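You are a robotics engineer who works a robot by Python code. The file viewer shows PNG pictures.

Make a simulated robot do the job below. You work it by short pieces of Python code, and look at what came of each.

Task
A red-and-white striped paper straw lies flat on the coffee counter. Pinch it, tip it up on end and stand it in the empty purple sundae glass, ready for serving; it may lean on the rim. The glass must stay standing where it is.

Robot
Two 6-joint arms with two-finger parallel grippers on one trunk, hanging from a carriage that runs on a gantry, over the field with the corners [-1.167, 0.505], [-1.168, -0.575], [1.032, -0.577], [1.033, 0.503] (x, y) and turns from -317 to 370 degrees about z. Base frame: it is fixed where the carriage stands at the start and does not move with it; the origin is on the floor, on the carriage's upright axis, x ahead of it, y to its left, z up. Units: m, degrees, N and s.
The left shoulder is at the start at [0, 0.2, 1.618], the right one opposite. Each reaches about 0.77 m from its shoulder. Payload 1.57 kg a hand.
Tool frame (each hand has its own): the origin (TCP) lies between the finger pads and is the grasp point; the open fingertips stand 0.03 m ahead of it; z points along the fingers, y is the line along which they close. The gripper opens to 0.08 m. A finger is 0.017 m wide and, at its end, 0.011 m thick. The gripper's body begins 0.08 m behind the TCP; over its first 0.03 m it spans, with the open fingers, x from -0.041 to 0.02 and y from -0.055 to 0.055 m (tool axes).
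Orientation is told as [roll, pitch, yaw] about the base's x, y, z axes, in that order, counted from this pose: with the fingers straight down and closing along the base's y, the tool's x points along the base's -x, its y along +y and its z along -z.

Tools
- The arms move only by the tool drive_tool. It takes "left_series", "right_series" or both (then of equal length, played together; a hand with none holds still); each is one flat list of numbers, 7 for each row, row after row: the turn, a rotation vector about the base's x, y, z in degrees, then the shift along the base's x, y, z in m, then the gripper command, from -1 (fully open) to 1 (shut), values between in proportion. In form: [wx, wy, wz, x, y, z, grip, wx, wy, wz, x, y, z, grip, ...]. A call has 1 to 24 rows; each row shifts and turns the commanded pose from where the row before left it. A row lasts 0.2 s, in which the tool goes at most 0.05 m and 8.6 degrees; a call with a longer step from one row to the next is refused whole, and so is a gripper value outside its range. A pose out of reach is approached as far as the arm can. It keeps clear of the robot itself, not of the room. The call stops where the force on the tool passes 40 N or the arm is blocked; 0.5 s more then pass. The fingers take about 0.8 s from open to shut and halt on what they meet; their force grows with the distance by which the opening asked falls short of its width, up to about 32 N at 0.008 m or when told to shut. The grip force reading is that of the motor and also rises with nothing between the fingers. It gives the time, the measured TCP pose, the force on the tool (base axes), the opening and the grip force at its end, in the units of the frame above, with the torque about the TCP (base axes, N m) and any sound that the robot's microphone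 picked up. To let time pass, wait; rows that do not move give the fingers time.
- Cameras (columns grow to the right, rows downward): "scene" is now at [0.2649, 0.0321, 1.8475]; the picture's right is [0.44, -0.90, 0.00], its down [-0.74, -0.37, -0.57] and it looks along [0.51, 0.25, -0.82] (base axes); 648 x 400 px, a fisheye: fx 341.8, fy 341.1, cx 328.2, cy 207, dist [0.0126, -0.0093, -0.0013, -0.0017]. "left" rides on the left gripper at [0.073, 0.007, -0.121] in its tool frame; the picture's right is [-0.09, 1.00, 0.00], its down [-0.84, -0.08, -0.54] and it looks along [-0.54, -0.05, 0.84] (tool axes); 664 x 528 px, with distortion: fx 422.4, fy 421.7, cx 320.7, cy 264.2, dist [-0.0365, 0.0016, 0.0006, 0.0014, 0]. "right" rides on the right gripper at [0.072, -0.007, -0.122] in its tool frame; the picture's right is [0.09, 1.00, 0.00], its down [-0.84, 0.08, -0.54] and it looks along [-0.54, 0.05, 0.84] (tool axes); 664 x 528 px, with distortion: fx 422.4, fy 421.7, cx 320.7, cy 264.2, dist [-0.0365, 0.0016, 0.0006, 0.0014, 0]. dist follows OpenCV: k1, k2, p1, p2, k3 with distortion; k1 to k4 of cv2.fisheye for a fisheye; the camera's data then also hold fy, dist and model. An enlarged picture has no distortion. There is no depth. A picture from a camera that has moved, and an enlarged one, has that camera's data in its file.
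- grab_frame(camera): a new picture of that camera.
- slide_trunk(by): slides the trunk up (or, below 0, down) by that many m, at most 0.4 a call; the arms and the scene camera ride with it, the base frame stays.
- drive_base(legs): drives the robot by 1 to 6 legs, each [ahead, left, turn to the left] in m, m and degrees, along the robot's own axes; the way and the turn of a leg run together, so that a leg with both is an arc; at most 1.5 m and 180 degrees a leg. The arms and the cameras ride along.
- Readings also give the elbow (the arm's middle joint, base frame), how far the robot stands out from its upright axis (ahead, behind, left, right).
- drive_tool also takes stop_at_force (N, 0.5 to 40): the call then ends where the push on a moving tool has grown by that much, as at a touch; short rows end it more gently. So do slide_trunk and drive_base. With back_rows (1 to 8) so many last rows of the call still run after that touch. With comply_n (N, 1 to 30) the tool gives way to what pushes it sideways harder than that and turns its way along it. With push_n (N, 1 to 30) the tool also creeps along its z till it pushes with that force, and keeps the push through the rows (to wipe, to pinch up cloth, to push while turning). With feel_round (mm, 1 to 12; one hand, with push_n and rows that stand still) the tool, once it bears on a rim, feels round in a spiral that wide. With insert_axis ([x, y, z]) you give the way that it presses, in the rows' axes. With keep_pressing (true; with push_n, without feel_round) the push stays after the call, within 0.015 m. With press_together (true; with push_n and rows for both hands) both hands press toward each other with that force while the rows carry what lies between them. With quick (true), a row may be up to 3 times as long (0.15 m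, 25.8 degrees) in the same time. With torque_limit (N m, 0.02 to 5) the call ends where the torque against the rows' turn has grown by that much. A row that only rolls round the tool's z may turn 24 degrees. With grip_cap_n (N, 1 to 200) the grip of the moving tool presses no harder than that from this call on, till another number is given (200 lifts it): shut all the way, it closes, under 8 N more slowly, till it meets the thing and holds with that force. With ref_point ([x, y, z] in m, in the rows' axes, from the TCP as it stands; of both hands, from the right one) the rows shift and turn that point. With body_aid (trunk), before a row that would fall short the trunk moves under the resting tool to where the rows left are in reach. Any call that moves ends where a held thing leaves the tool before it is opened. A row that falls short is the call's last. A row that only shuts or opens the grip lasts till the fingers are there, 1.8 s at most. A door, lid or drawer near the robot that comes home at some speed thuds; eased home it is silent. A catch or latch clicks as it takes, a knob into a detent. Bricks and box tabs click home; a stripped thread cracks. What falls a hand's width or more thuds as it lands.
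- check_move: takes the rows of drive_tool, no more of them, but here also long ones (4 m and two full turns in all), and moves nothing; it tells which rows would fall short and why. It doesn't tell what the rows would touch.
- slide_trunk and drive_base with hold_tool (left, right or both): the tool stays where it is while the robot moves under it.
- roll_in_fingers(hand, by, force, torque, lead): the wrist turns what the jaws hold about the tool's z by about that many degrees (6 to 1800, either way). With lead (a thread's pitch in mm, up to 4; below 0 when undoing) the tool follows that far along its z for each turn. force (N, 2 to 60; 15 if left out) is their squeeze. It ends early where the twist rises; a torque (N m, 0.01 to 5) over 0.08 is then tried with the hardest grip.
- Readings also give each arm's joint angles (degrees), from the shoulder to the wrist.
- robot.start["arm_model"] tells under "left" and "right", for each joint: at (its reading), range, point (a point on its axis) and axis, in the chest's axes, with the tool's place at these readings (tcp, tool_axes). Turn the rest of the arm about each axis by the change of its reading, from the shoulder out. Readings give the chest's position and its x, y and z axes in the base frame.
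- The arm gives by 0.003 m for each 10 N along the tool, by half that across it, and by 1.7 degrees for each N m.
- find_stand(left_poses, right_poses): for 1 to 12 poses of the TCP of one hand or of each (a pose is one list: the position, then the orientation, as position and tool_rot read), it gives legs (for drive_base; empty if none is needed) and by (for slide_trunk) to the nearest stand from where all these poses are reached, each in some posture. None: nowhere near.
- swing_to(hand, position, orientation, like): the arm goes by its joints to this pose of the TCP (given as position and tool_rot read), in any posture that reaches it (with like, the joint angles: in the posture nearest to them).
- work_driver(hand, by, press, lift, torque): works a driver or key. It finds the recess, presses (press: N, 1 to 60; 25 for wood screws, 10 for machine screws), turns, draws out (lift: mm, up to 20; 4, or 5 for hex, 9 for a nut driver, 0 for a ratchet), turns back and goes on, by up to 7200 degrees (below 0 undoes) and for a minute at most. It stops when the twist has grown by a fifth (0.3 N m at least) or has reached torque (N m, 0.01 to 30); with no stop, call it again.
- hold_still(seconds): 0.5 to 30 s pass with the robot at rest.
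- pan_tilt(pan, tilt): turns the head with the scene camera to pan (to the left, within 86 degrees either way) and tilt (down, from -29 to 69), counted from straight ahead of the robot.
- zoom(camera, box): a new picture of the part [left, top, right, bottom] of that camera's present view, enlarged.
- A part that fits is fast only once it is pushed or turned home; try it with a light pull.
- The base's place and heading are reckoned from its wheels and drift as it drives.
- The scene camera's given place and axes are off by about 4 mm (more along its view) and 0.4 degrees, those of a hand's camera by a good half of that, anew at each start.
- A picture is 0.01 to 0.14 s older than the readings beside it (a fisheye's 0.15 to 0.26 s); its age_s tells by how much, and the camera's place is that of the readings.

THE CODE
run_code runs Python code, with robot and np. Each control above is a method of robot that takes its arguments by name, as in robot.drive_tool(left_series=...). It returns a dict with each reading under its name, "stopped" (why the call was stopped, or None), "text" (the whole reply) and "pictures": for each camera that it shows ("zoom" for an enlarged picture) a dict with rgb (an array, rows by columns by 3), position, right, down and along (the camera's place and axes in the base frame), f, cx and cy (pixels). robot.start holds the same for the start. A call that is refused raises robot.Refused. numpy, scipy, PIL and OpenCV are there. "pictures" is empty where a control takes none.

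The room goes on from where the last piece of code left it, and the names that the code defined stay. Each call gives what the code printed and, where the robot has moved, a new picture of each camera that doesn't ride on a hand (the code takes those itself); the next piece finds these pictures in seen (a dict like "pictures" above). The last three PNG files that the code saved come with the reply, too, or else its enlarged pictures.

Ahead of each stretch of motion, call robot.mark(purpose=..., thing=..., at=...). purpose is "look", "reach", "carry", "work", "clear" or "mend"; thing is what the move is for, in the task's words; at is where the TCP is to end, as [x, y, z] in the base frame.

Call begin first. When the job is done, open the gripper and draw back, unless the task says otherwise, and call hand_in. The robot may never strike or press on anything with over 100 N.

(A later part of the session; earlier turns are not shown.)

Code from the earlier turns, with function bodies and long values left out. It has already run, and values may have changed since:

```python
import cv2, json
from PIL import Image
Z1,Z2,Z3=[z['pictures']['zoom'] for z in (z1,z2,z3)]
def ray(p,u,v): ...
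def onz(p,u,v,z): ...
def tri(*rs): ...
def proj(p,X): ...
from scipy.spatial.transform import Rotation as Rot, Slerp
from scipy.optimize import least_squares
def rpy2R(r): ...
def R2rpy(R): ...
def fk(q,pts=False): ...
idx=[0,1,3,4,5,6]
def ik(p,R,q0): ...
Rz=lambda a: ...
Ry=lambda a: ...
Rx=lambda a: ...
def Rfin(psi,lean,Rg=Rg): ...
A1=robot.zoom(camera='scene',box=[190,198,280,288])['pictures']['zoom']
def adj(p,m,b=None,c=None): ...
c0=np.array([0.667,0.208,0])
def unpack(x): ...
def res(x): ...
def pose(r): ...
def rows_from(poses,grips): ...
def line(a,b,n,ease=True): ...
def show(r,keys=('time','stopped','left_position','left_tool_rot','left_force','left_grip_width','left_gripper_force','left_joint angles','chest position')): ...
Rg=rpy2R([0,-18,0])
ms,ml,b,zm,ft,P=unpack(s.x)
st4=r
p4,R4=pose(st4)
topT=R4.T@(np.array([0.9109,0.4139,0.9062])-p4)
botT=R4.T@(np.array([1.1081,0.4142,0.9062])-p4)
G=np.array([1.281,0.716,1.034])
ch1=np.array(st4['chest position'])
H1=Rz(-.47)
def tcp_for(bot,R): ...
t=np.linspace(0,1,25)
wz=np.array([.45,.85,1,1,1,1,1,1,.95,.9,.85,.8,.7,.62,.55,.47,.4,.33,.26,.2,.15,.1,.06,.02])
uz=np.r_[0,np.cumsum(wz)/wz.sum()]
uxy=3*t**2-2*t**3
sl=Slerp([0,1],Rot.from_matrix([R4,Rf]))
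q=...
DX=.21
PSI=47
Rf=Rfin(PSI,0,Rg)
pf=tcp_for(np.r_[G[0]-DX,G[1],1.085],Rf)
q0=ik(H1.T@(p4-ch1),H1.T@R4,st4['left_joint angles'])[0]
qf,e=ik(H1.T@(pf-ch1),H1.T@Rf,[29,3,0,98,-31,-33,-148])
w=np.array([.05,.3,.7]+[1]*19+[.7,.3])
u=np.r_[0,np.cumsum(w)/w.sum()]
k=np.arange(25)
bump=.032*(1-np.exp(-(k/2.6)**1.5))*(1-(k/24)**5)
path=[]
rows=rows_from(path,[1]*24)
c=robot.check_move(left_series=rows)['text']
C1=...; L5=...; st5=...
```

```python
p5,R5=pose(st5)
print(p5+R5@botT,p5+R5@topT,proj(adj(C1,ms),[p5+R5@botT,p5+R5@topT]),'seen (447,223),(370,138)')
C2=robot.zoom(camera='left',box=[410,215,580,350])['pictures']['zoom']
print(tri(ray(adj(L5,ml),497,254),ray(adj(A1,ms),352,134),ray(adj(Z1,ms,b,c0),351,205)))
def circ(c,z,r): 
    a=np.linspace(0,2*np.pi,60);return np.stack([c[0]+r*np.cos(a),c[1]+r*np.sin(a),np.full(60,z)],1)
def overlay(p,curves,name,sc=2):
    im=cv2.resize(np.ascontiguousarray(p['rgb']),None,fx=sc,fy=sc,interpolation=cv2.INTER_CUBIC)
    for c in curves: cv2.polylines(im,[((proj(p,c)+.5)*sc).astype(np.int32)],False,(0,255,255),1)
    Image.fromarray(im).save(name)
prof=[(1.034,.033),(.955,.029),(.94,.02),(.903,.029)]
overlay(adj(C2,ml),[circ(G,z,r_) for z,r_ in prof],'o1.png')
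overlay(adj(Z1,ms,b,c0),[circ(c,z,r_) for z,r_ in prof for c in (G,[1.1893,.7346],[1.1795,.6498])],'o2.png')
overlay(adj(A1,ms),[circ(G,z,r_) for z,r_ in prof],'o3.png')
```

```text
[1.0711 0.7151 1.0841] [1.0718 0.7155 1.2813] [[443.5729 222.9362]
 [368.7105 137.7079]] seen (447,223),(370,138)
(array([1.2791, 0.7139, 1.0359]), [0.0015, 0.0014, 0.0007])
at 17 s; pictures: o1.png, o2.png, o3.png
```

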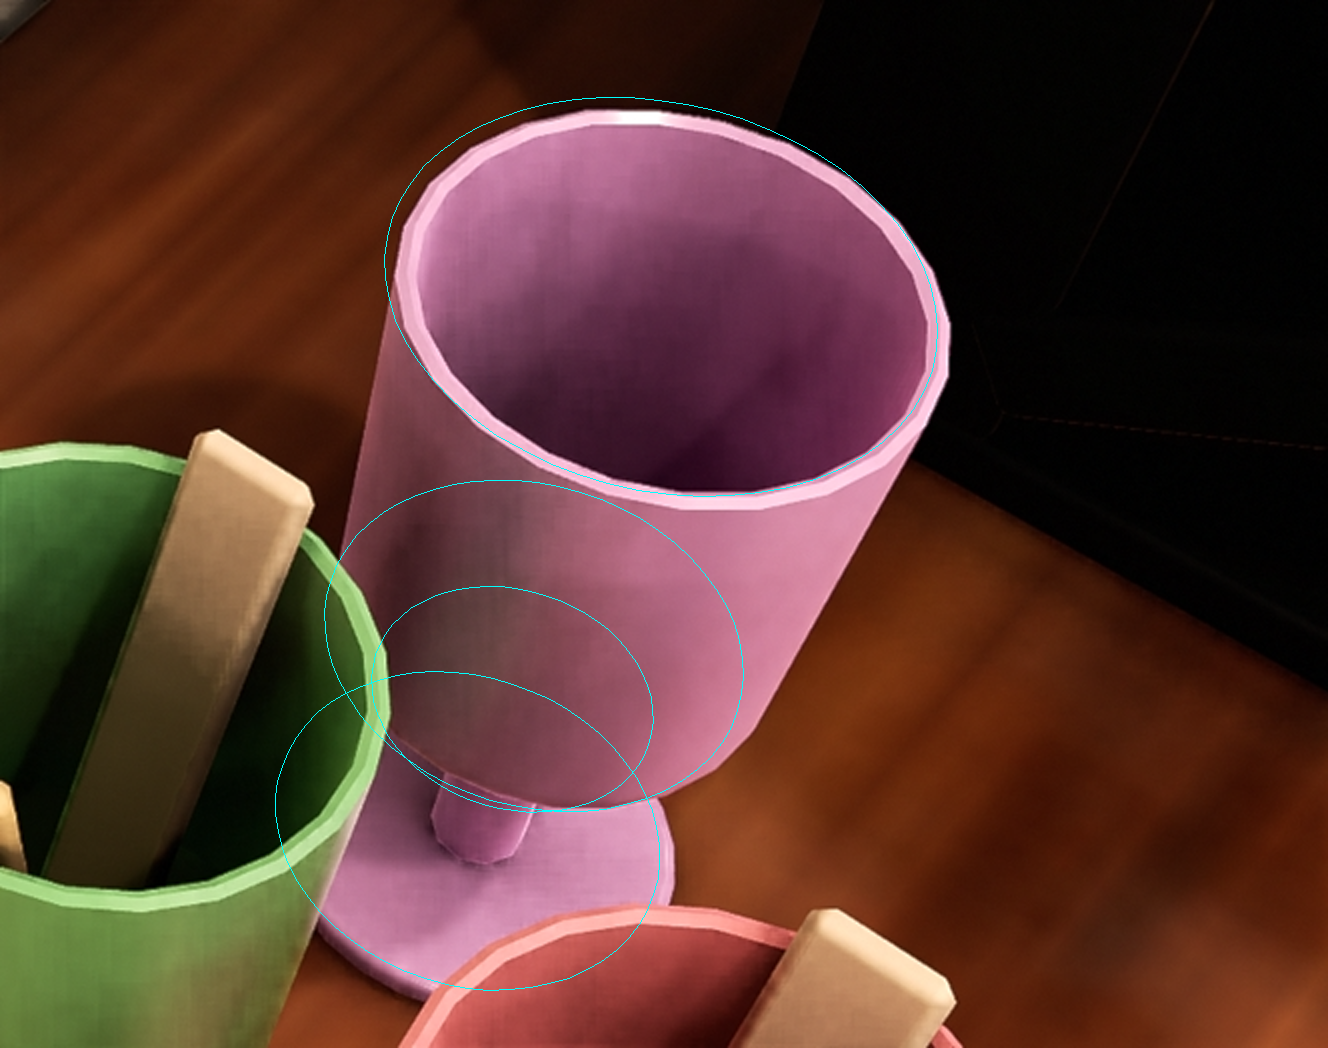

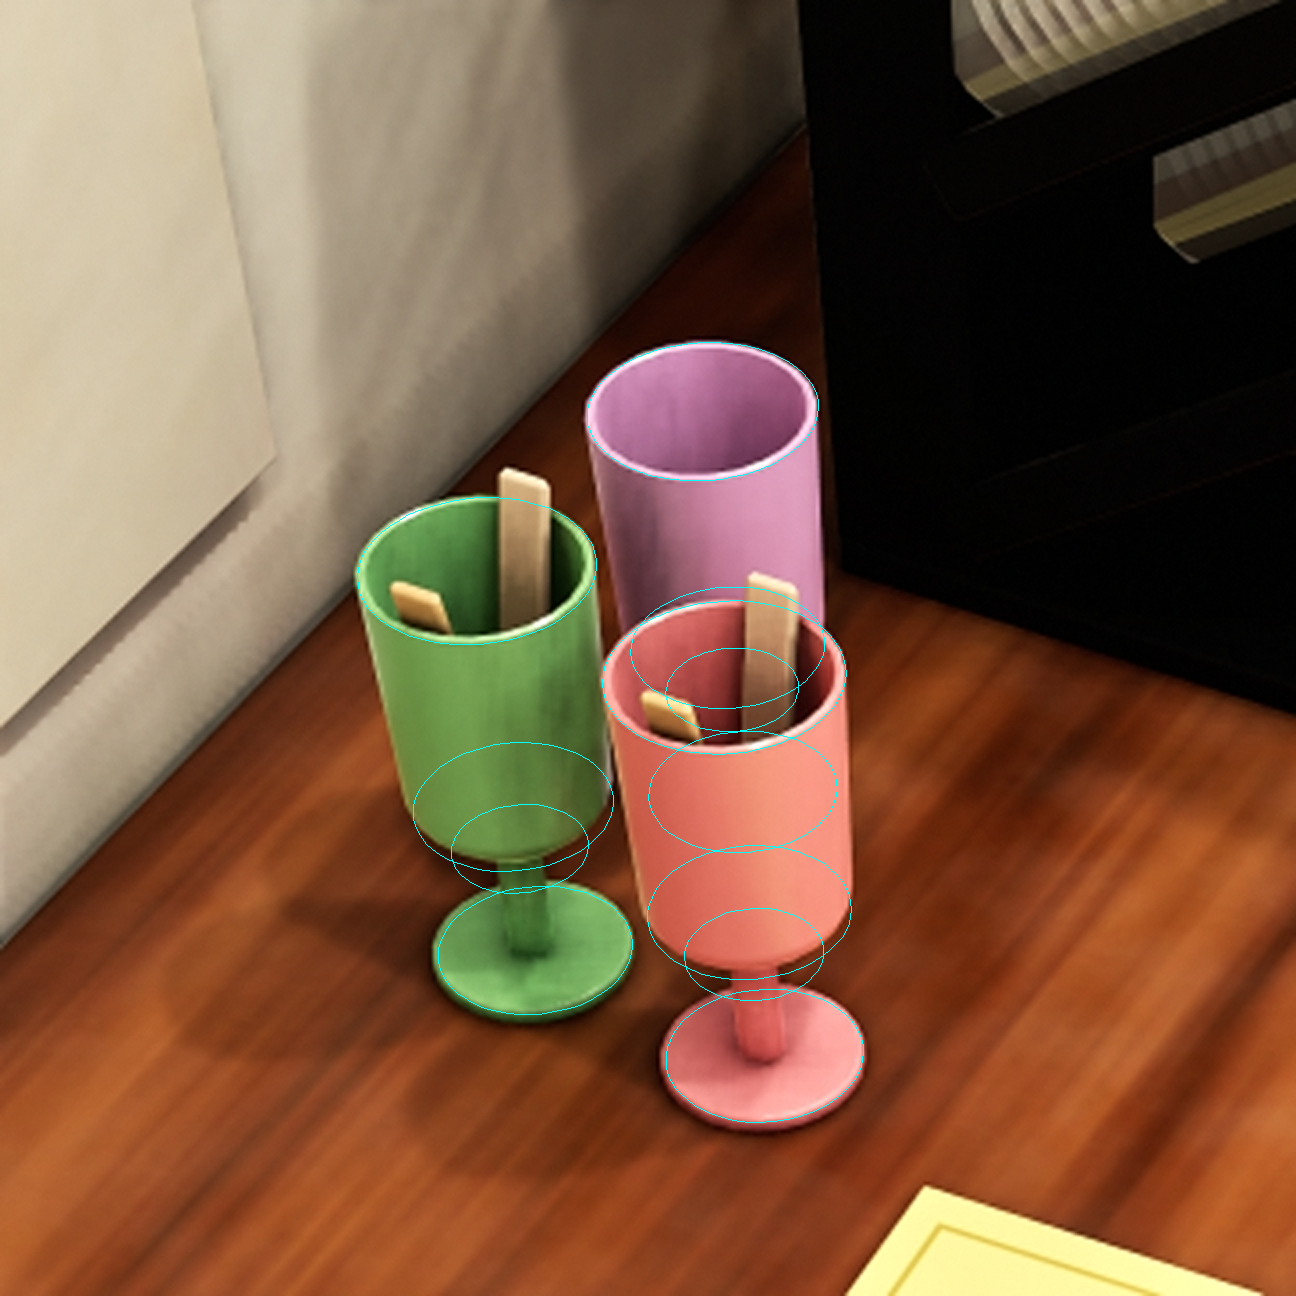

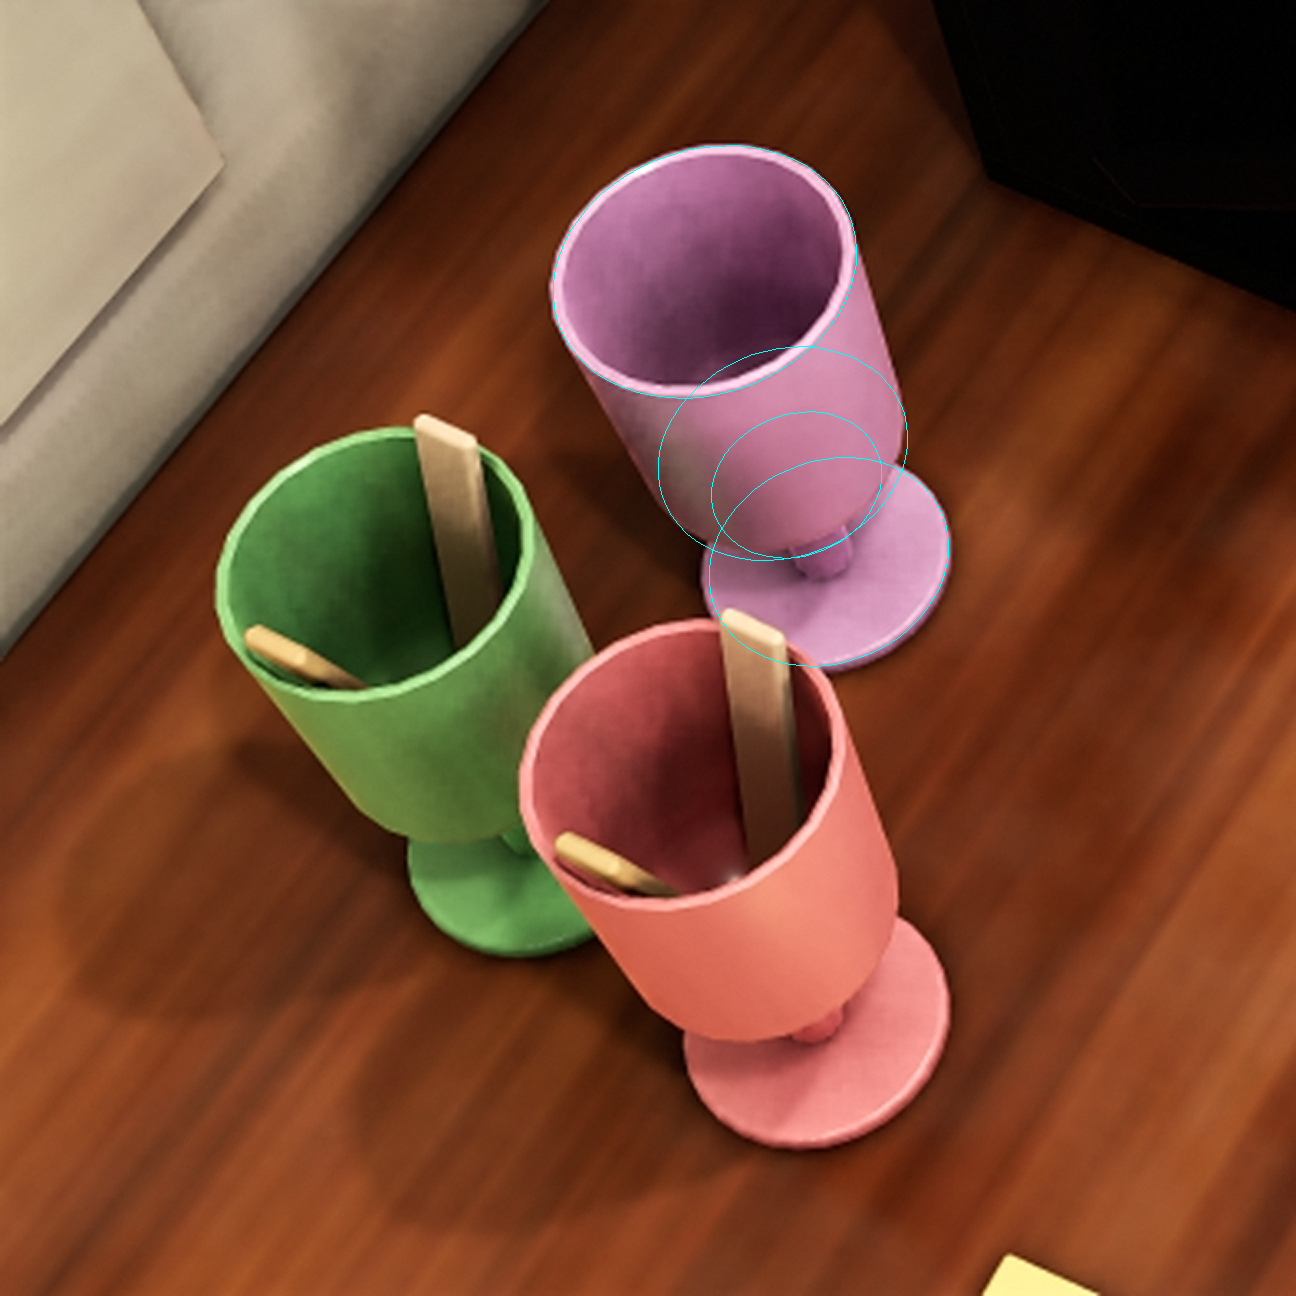

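```python
robot.mark(purpose='carry',thing='red-and-white striped paper straw',at=[1.259,0.694,1.256])
r=robot.drive_base(legs=[[0.207,0.0,0]]);st6=r;show(r)
L6=robot.grab_frame(camera='left')['pictures']['left']
Image.fromarray(L6['rgb']).save('l6.png')
D1=robot.zoom(camera='scene',box=[135,210,235,320])['pictures']['zoom']
Image.fromarray(D1['rgb']).save('d1.png')
D2=robot.zoom(camera='left',box=[255,305,425,440])['pictures']['zoom']
Image.fromarray(D2['rgb']).save('d2.png')
```

```text
time 18.5
stopped None
left_position [1.2557, 0.6935, 1.2554]
left_tool_rot [0.0, 71.9, -132.9]
left_force [-0.5, -0.2, -0.4]
left_grip_width 0.0051
left_gripper_force 7.7
left_joint angles [28.8, -0.2, 0.0, 100.8, -32.5, -34.2, -146.2]
chest position [0.8698, 0.2095, 1.6189]
at 19 s; pictures: scene, l6.png, d1.png, d2.png
```

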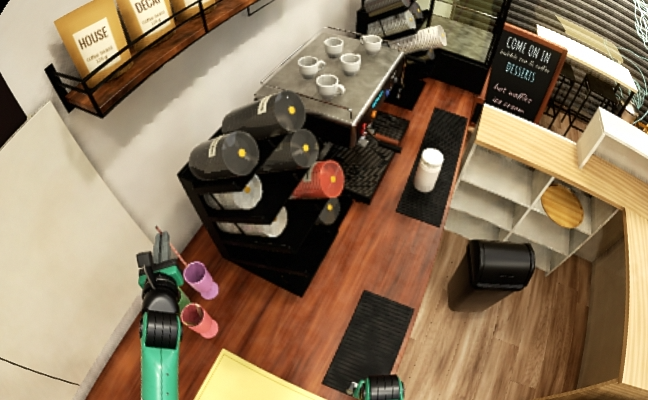

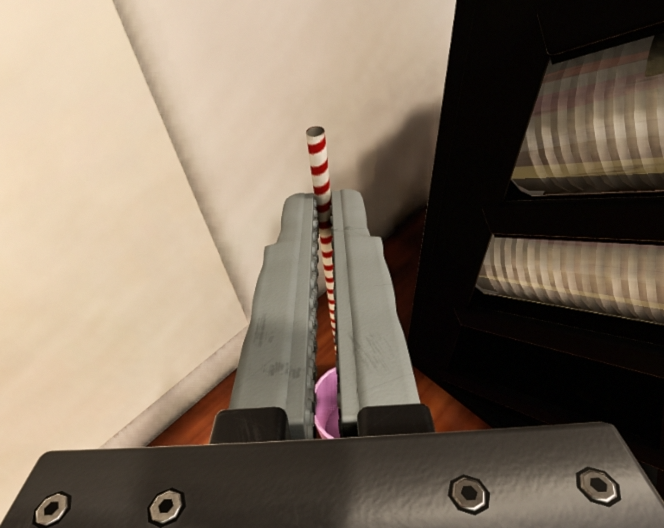

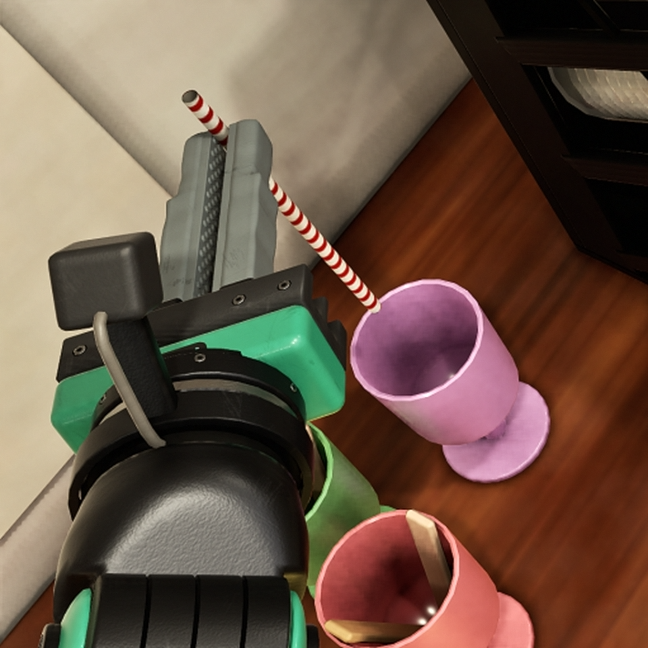

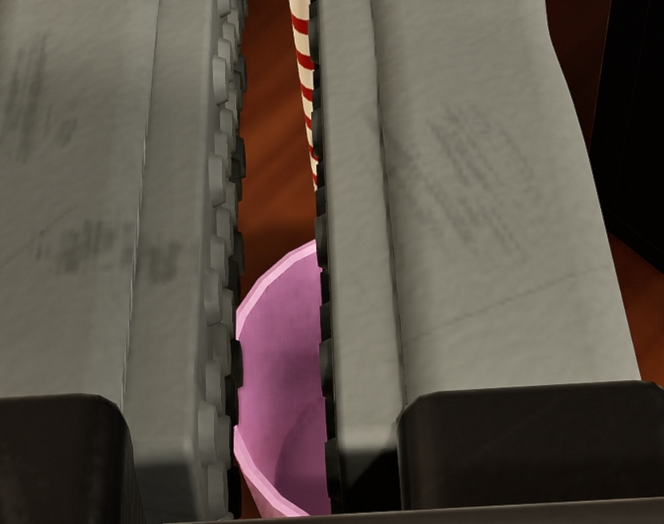

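```python
p6,R6=pose(st6)
print('bot',p6+R6@botT,'top',p6+R6@topT)
d1=adj(D1,ms);d2=adj(D2,ml)
print('by scene: bot',onz(d1,377,310,(p6+R6@botT)[2]),'top',onz(d1,189,96,(p6+R6@topT)[2]),'rim',onz(d1,418,341,1.035),'foot',onz(d1,496,430,.903))
pts=np.array([onz(d2,u,v,1.035) for u,v in ((314,240),(276,262),(250,291),(237,315),(236,455),(252,484),(285,512))])
f=least_squares(lambda c:np.linalg.norm(pts[:,:2]-c,axis=1)-.0333,G[:2]);print('by hand',f.x,f.fun)
print('earlier by hand',onz(adj(C2,ml),336,155,1.035))
G2=onz(d1,418,341,1.035)
overlay(d2,[circ(f.x,1.035,.0333),circ(f.x,.96,.026),np.array([p6+R6@botT,p6+R6@topT])],'o1.png')
D3=robot.zoom(camera='scene',box=[170,255,235,345])['pictures']['zoom']
d3=adj(D3,ms)
overlay(d3,[circ(G2,1.035,.0333),circ(G2,.96,.026),circ(G2,.955,.001),circ(G2,.945,.001)],'o2.png')
```

```text
bot [1.2753 0.7144 1.0834] top [1.2755 0.7147 1.2806]
by scene: bot [1.2732 0.714  1.0834] top [1.2748 0.7169 1.2806] rim [1.278  0.7141 1.035 ] foot [1.2785 0.7156 0.903 ]
by hand [1.2804 0.7138] [-0.0002  0.0002  0.0001 -0.0002  0.0001  0.0003 -0.0004]
earlier by hand [1.278  0.7122 1.035 ]
at 19 s; pictures: o1.png, o2.png
```

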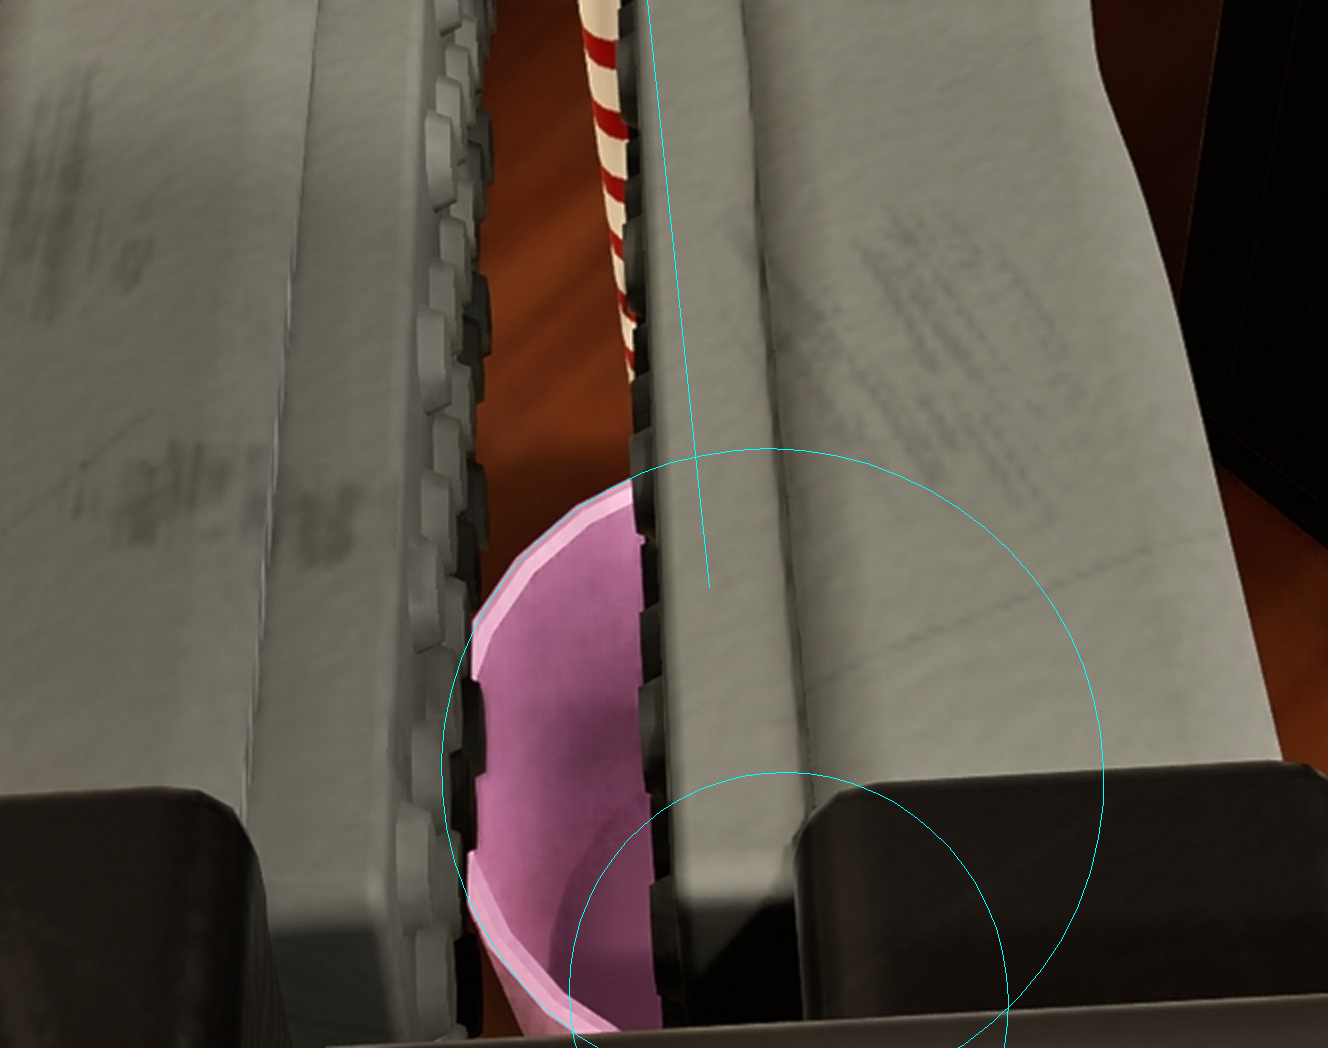

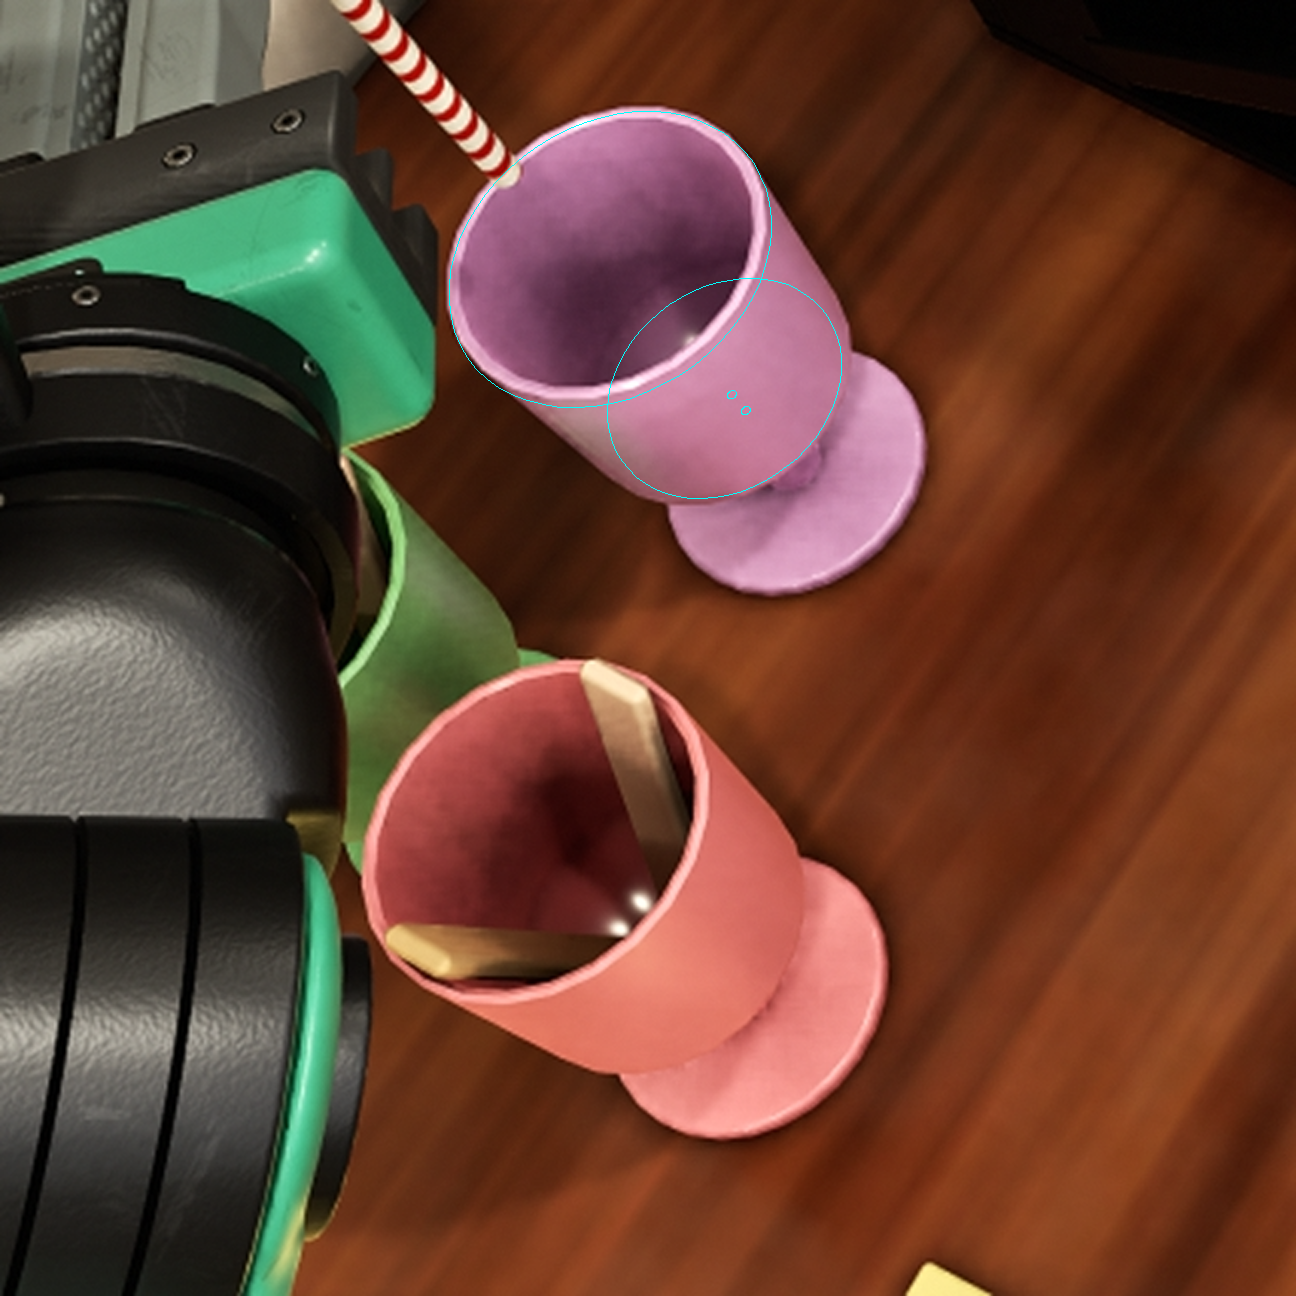

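```python
cr=[(311,409),(292.5,427.5),(280,450),(275,475)]
for z in (.95,.955,.96,.965,.97,.975): print(z,[round(float(np.linalg.norm(onz(d2,u,v,z)[:2]-f.x)),4) for u,v in cr])
GC=np.array([1.2800,0.7135])
botT2=botT+[0,-.0013,0]
e_=np.array([np.cos(np.radians(PSI)),np.sin(np.radians(PSI))])
LEAN=20.5
Rp=Rfin(PSI,LEAN,Rg)
b0=p6+R6@botT2;b1=np.r_[GC-.004*e_,.972]
n=12
path=[(bb-R@botT2,R) for bb,R in line((b0,R6),(b1,Rp),n)]
ch2=np.array(st6['chest position']);q=np.array(st6['left_joint angles']);print(st6['chest axes'])
for p,R in path:
    q,e=ik(p-ch2,R,q);B=p+R@botT2;T=p+R@topT;X=B+(T-B)*(1.035-B[2])/(T[2]-B[2])
    print(q.round(0),round(e,3),p.round(3),B.round(3),'at rim',round(float(np.linalg.norm(X[:2]-GC)),4))
rows=rows_from(path,[1]*n)
print(robot.check_move(left_series=rows)['text'])
```

```text
0.95 [0.0314, 0.0315, 0.0312, 0.0301]
0.955 [0.0298, 0.0302, 0.0301, 0.0293]
0.96 [0.0283, 0.0289, 0.0291, 0.0286]
0.965 [0.0268, 0.0277, 0.0281, 0.028]
0.97 [0.0254, 0.0265, 0.0273, 0.0274]
0.975 [0.0239, 0.0254, 0.0265, 0.027]
[[1.0, -0.0064, 0.0], [0.0064, 1.0, 0.0], [0.0, 0.0, 1.0]]
[  28.    0.    0.  100.  -34.  -34. -145.] 0.0 [1.256 0.694 1.255] [1.274 0.715 1.083] at rim 0.0062
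[  28.    1.    0.   99.  -33.  -34. -146.] 0.0 [1.258 0.696 1.25 ] [1.275 0.715 1.078] at rim 0.0063
[  29.    2.    0.   97.  -31.  -35. -147.] 0.0 [1.261 0.698 1.243] [1.275 0.715 1.07 ] at rim 0.0065
[  29.    4.    0.   95.  -30.  -35. -148.] 0.0 [1.265 0.702 1.234] [1.275 0.714 1.061] at rim 0.0065
[  29.    5.    0.   92.  -28.  -36. -149.] 0.0 [1.269 0.705 1.224] [1.275 0.714 1.05 ] at rim 0.006
[  30.    7.    0.   89.  -27.  -36. -150.] 0.0 [1.274 0.71  1.214] [1.276 0.713 1.039] at rim 0.0049
[  30.    9.    0.   85.  -25.  -36. -151.] 0.0 [1.278 0.714 1.202] [1.276 0.713 1.028] at rim 0.0033
[  31.   11.    0.   81.  -24.  -36. -152.] 0.0 [1.283 0.718 1.19 ] [1.276 0.712 1.016] at rim 0.0021
[  31.   13.    0.   77.  -23.  -36. -152.] 0.0 [1.287 0.722 1.179] [1.276 0.712 1.005] at rim 0.0044
[  31.   15.    0.   73.  -22.  -36. -153.] 0.0 [1.292 0.726 1.168] [1.277 0.712 0.995] at rim 0.0082
[  32.   17.    0.   69.  -22.  -35. -153.] 0.0 [1.295 0.729 1.158] [1.277 0.711 0.985] at rim 0.0123
[  32.   19.    0.   65.  -21.  -34. -153.] 0.0 [1.298 0.732 1.149] [1.277 0.711 0.978] at rim 0.0163
[  32.   21.    0.   61.  -21.  -34. -153.] 0.0 [1.301 0.734 1.143] [1.277 0.711 0.972] at rim 0.0196
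every row is in reach
at 19 s; pictures: scene
```

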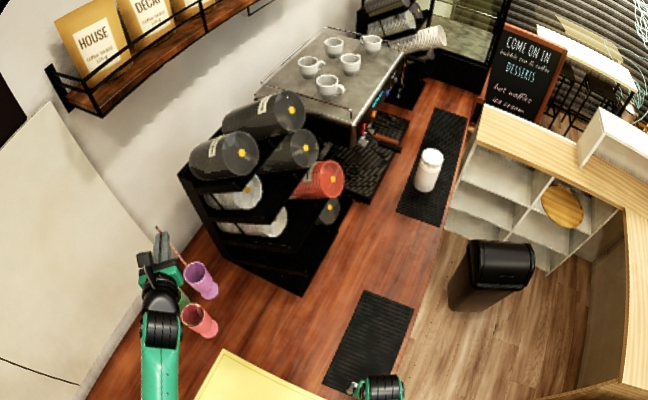

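```python
robot.mark(purpose='carry',thing='red-and-white striped paper straw',at=[float(v) for v in path[-1][0]-[0,0,.009]])
r=robot.drive_tool(left_series=rows);st7=r;show(r)
p7,R7=pose(r);print(p7+R7@botT2,p7+R7@topT)
L7=robot.grab_frame(camera='left')['pictures']['left']
Image.fromarray(L7['rgb']).save('l7.png')
E1=robot.zoom(camera='scene',box=[160,225,250,325])['pictures']['zoom']
Image.fromarray(E1['rgb']).save('e1.png')
E2=robot.zoom(camera='left',box=[235,255,445,435])['pictures']['zoom']
overlay(adj(E2,ml),[circ(GC,1.035,.0333),circ(GC,.963,.028),np.array([p7+R7@botT2,p7+R7@topT])],'o1.png')
```

```text
time 21.5
stopped None
left_position [1.3, 0.7352, 1.144]
left_tool_rot [0.0, 51.4, -133.4]
left_force [-0.3, -0.3, 0.2]
left_grip_width 0.0051
left_gripper_force 7.5
left_joint angles [33.3, 20.2, 0.0, 62.9, -19.4, -34.0, -155.1]
chest position [0.871, 0.2081, 1.6178]
[1.2763 0.7118 0.9729] [1.3248 0.7613 1.1575]
at 22 s; pictures: scene, l7.png, e1.png, o1.png
```

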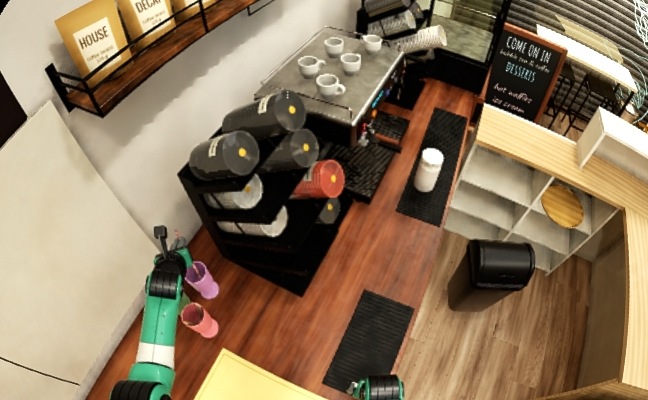

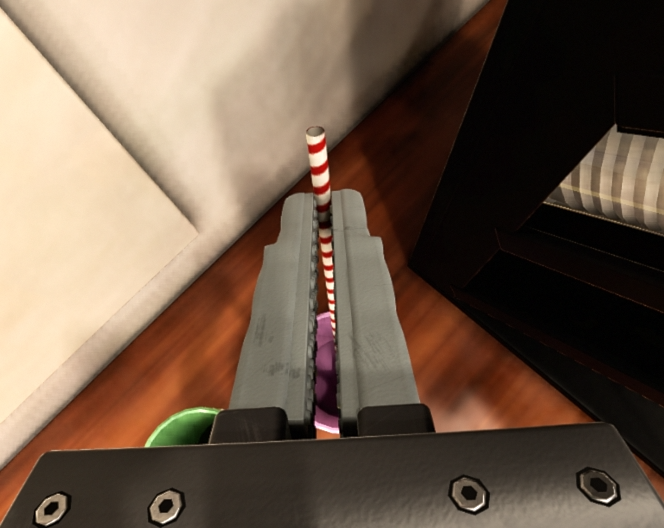

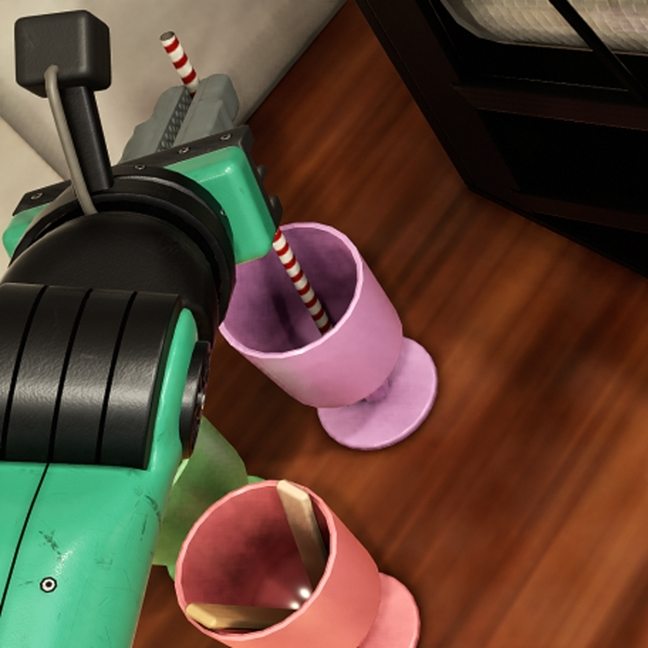

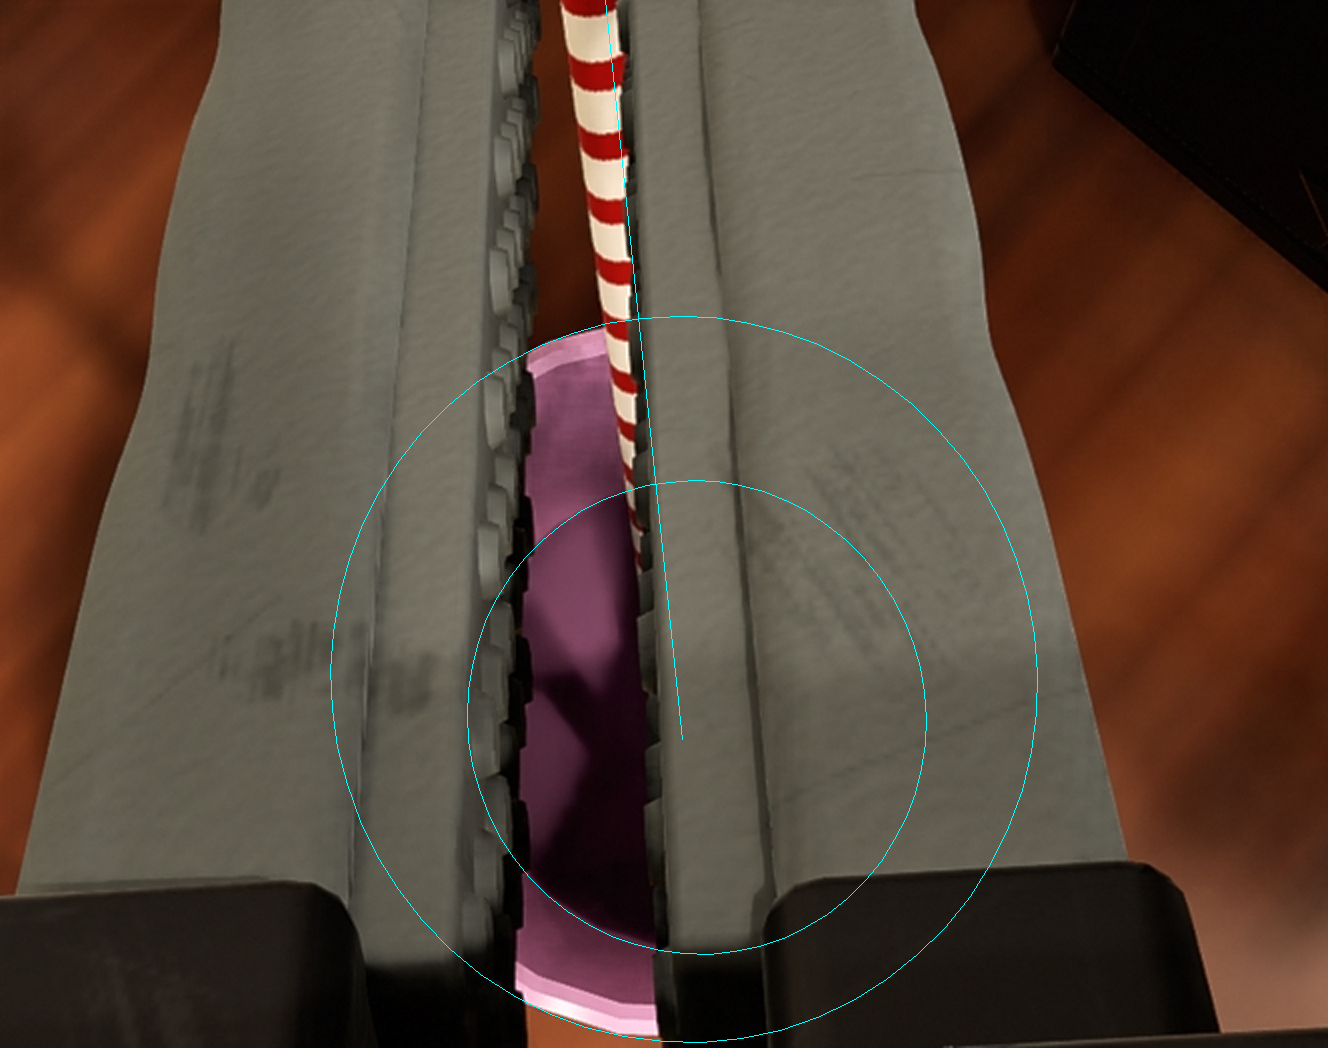

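```python
ax=R7@(botT2-topT);ax/=-ax[2]
rows=[]
for dz in (.003,.003,.0015,.001,.001,.001): rows+=[0,0,0,.0001,-.0001,-dz,1]
for _ in range(7): rows+=[0,0,0]+[float(v) for v in ax*.0008]+[1]
robot.mark(purpose='carry',thing='red-and-white striped paper straw',at=[1.3005,0.7345,1.133])
r=robot.drive_tool(left_series=rows,stop_at_force=1.2);st8=r;show(r)
p8,R8=pose(r);print(p8+R8@botT2,p8+R8@topT)
L8=robot.grab_frame(camera='left')['pictures']['left']
Image.fromarray(L8['rgb']).save('l8.png')
F1=robot.zoom(camera='scene',box=[160,225,250,325])['pictures']['zoom']
Image.fromarray(F1['rgb']).save('f1.png')
F2=robot.zoom(camera='left',box=[235,255,445,435])['pictures']['zoom']
overlay(adj(F2,ml),[circ(GC,1.035,.0333),circ(GC,.963,.028),np.array([p8+R8@botT2,p8+R8@topT])],'o1.png')
```

```text
time 24.5
stopped None
left_position [1.2989, 0.7314, 1.1287]
left_tool_rot [0.1, 51.4, -133.3]
left_force [0.6, -0.5, 0.4]
left_grip_width 0.0051
left_gripper_force 7.4
left_joint angles [32.9, 21.0, 0.0, 57.5, -22.4, -29.9, -151.4]
chest position [0.871, 0.208, 1.6178]
[1.2753 0.7078 0.9576] [1.3237 0.7576 1.1422]
at 24 s; pictures: scene, l8.png, f1.png, o1.png
```

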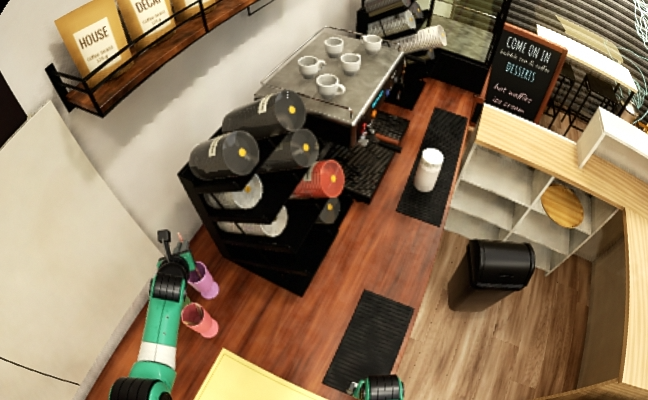

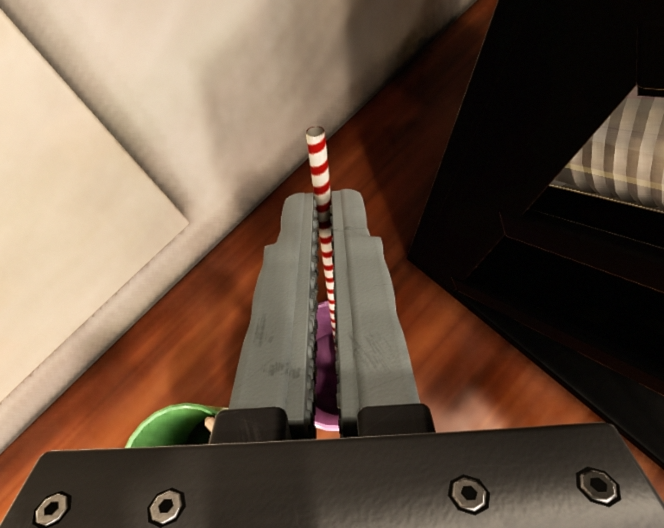

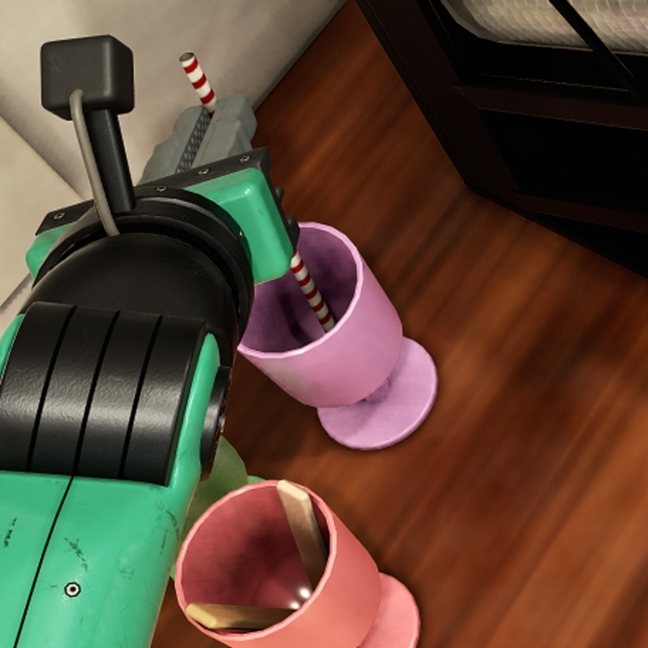

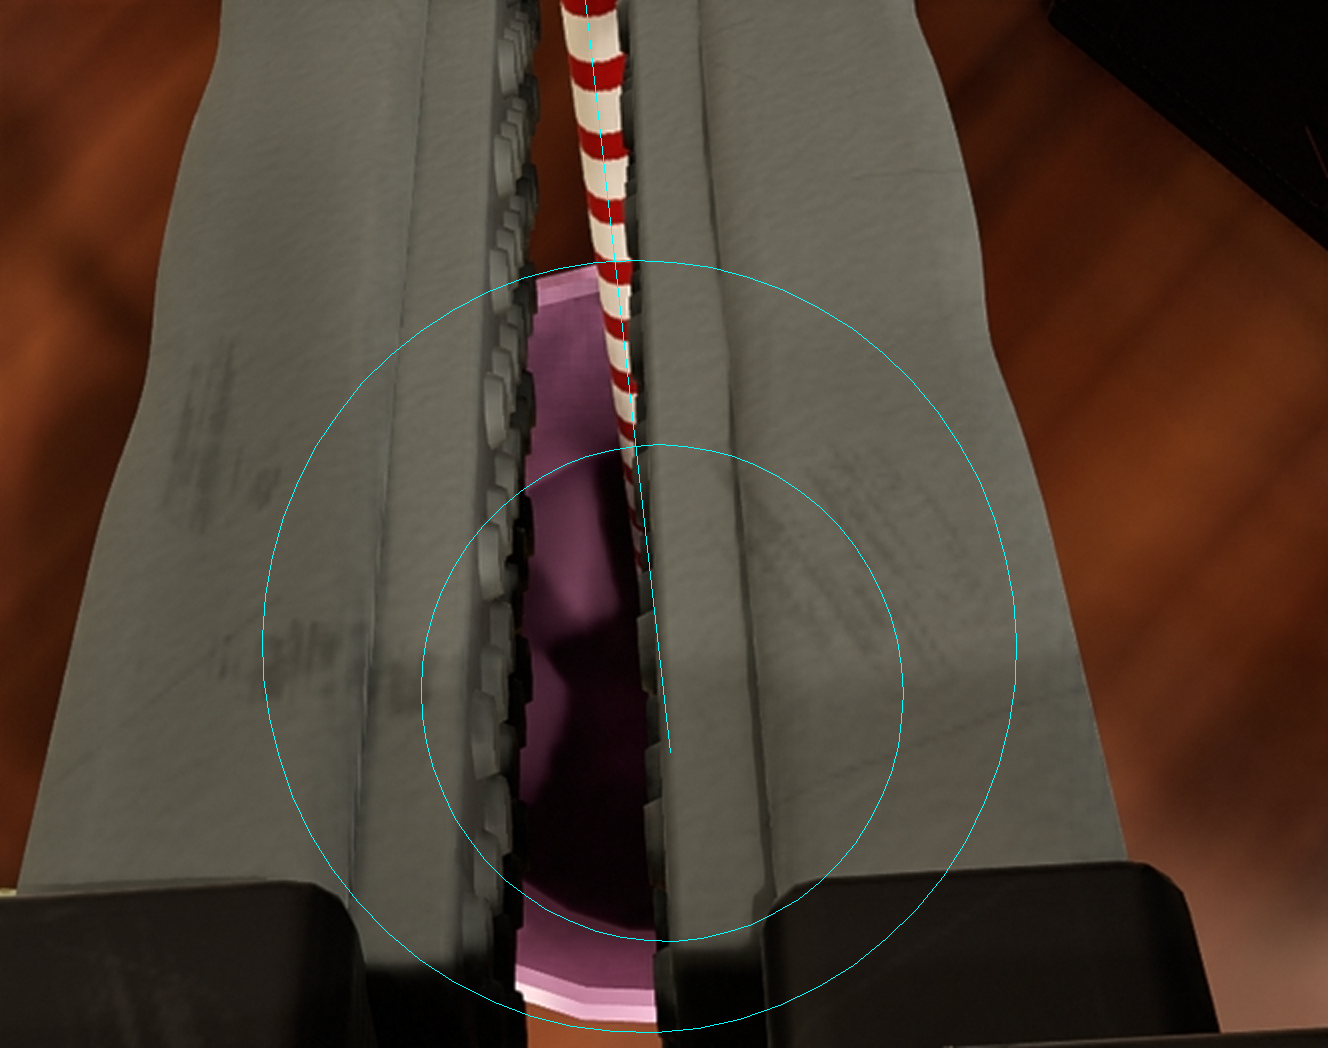

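```python
rows=[]
for _ in range(10): rows+=[0,0,0,0,.0001,-.001,1]
robot.mark(purpose='carry',thing='red-and-white striped paper straw',at=[1.299,0.732,1.123])
r=robot.drive_tool(left_series=rows,stop_at_force=1.2);st9=r;show(r)
p9,R9=pose(r);print(p9+R9@botT2,p9+R9@topT)
L9=robot.grab_frame(camera='left')['pictures']['left']
Image.fromarray(L9['rgb']).save('l9.png')
F3=robot.zoom(camera='scene',box=[160,225,250,325])['pictures']['zoom']
Image.fromarray(F3['rgb']).save('f3.png')
F4=robot.zoom(camera='left',box=[235,255,445,435])['pictures']['zoom']
overlay(adj(F4,ml),[circ(GC,1.035,.0333),circ(GC,.963,.028),np.array([p9+R9@botT2,p9+R9@topT])],'o1.png')
```

```text
time 27.1
stopped stopped in row 10 (left hand): the force on the tool changed by as much as was asked; the commanded pose now lies on the row's line, as far along as the tool got
left_position [1.2993, 0.7326, 1.1188]
left_tool_rot [-0.1, 51.4, -133.2]
left_force [0.4, 0.5, -0.1]
left_grip_width 0.0051
left_gripper_force 7.6
left_joint angles [33.1, 21.9, 0.0, 53.8, -24.2, -27.2, -149.5]
chest position [0.871, 0.208, 1.6178]
[1.2755 0.7092 0.9477] [1.324  0.7588 1.1323]
at 27 s; pictures: scene, l9.png, f3.png, o1.png
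```

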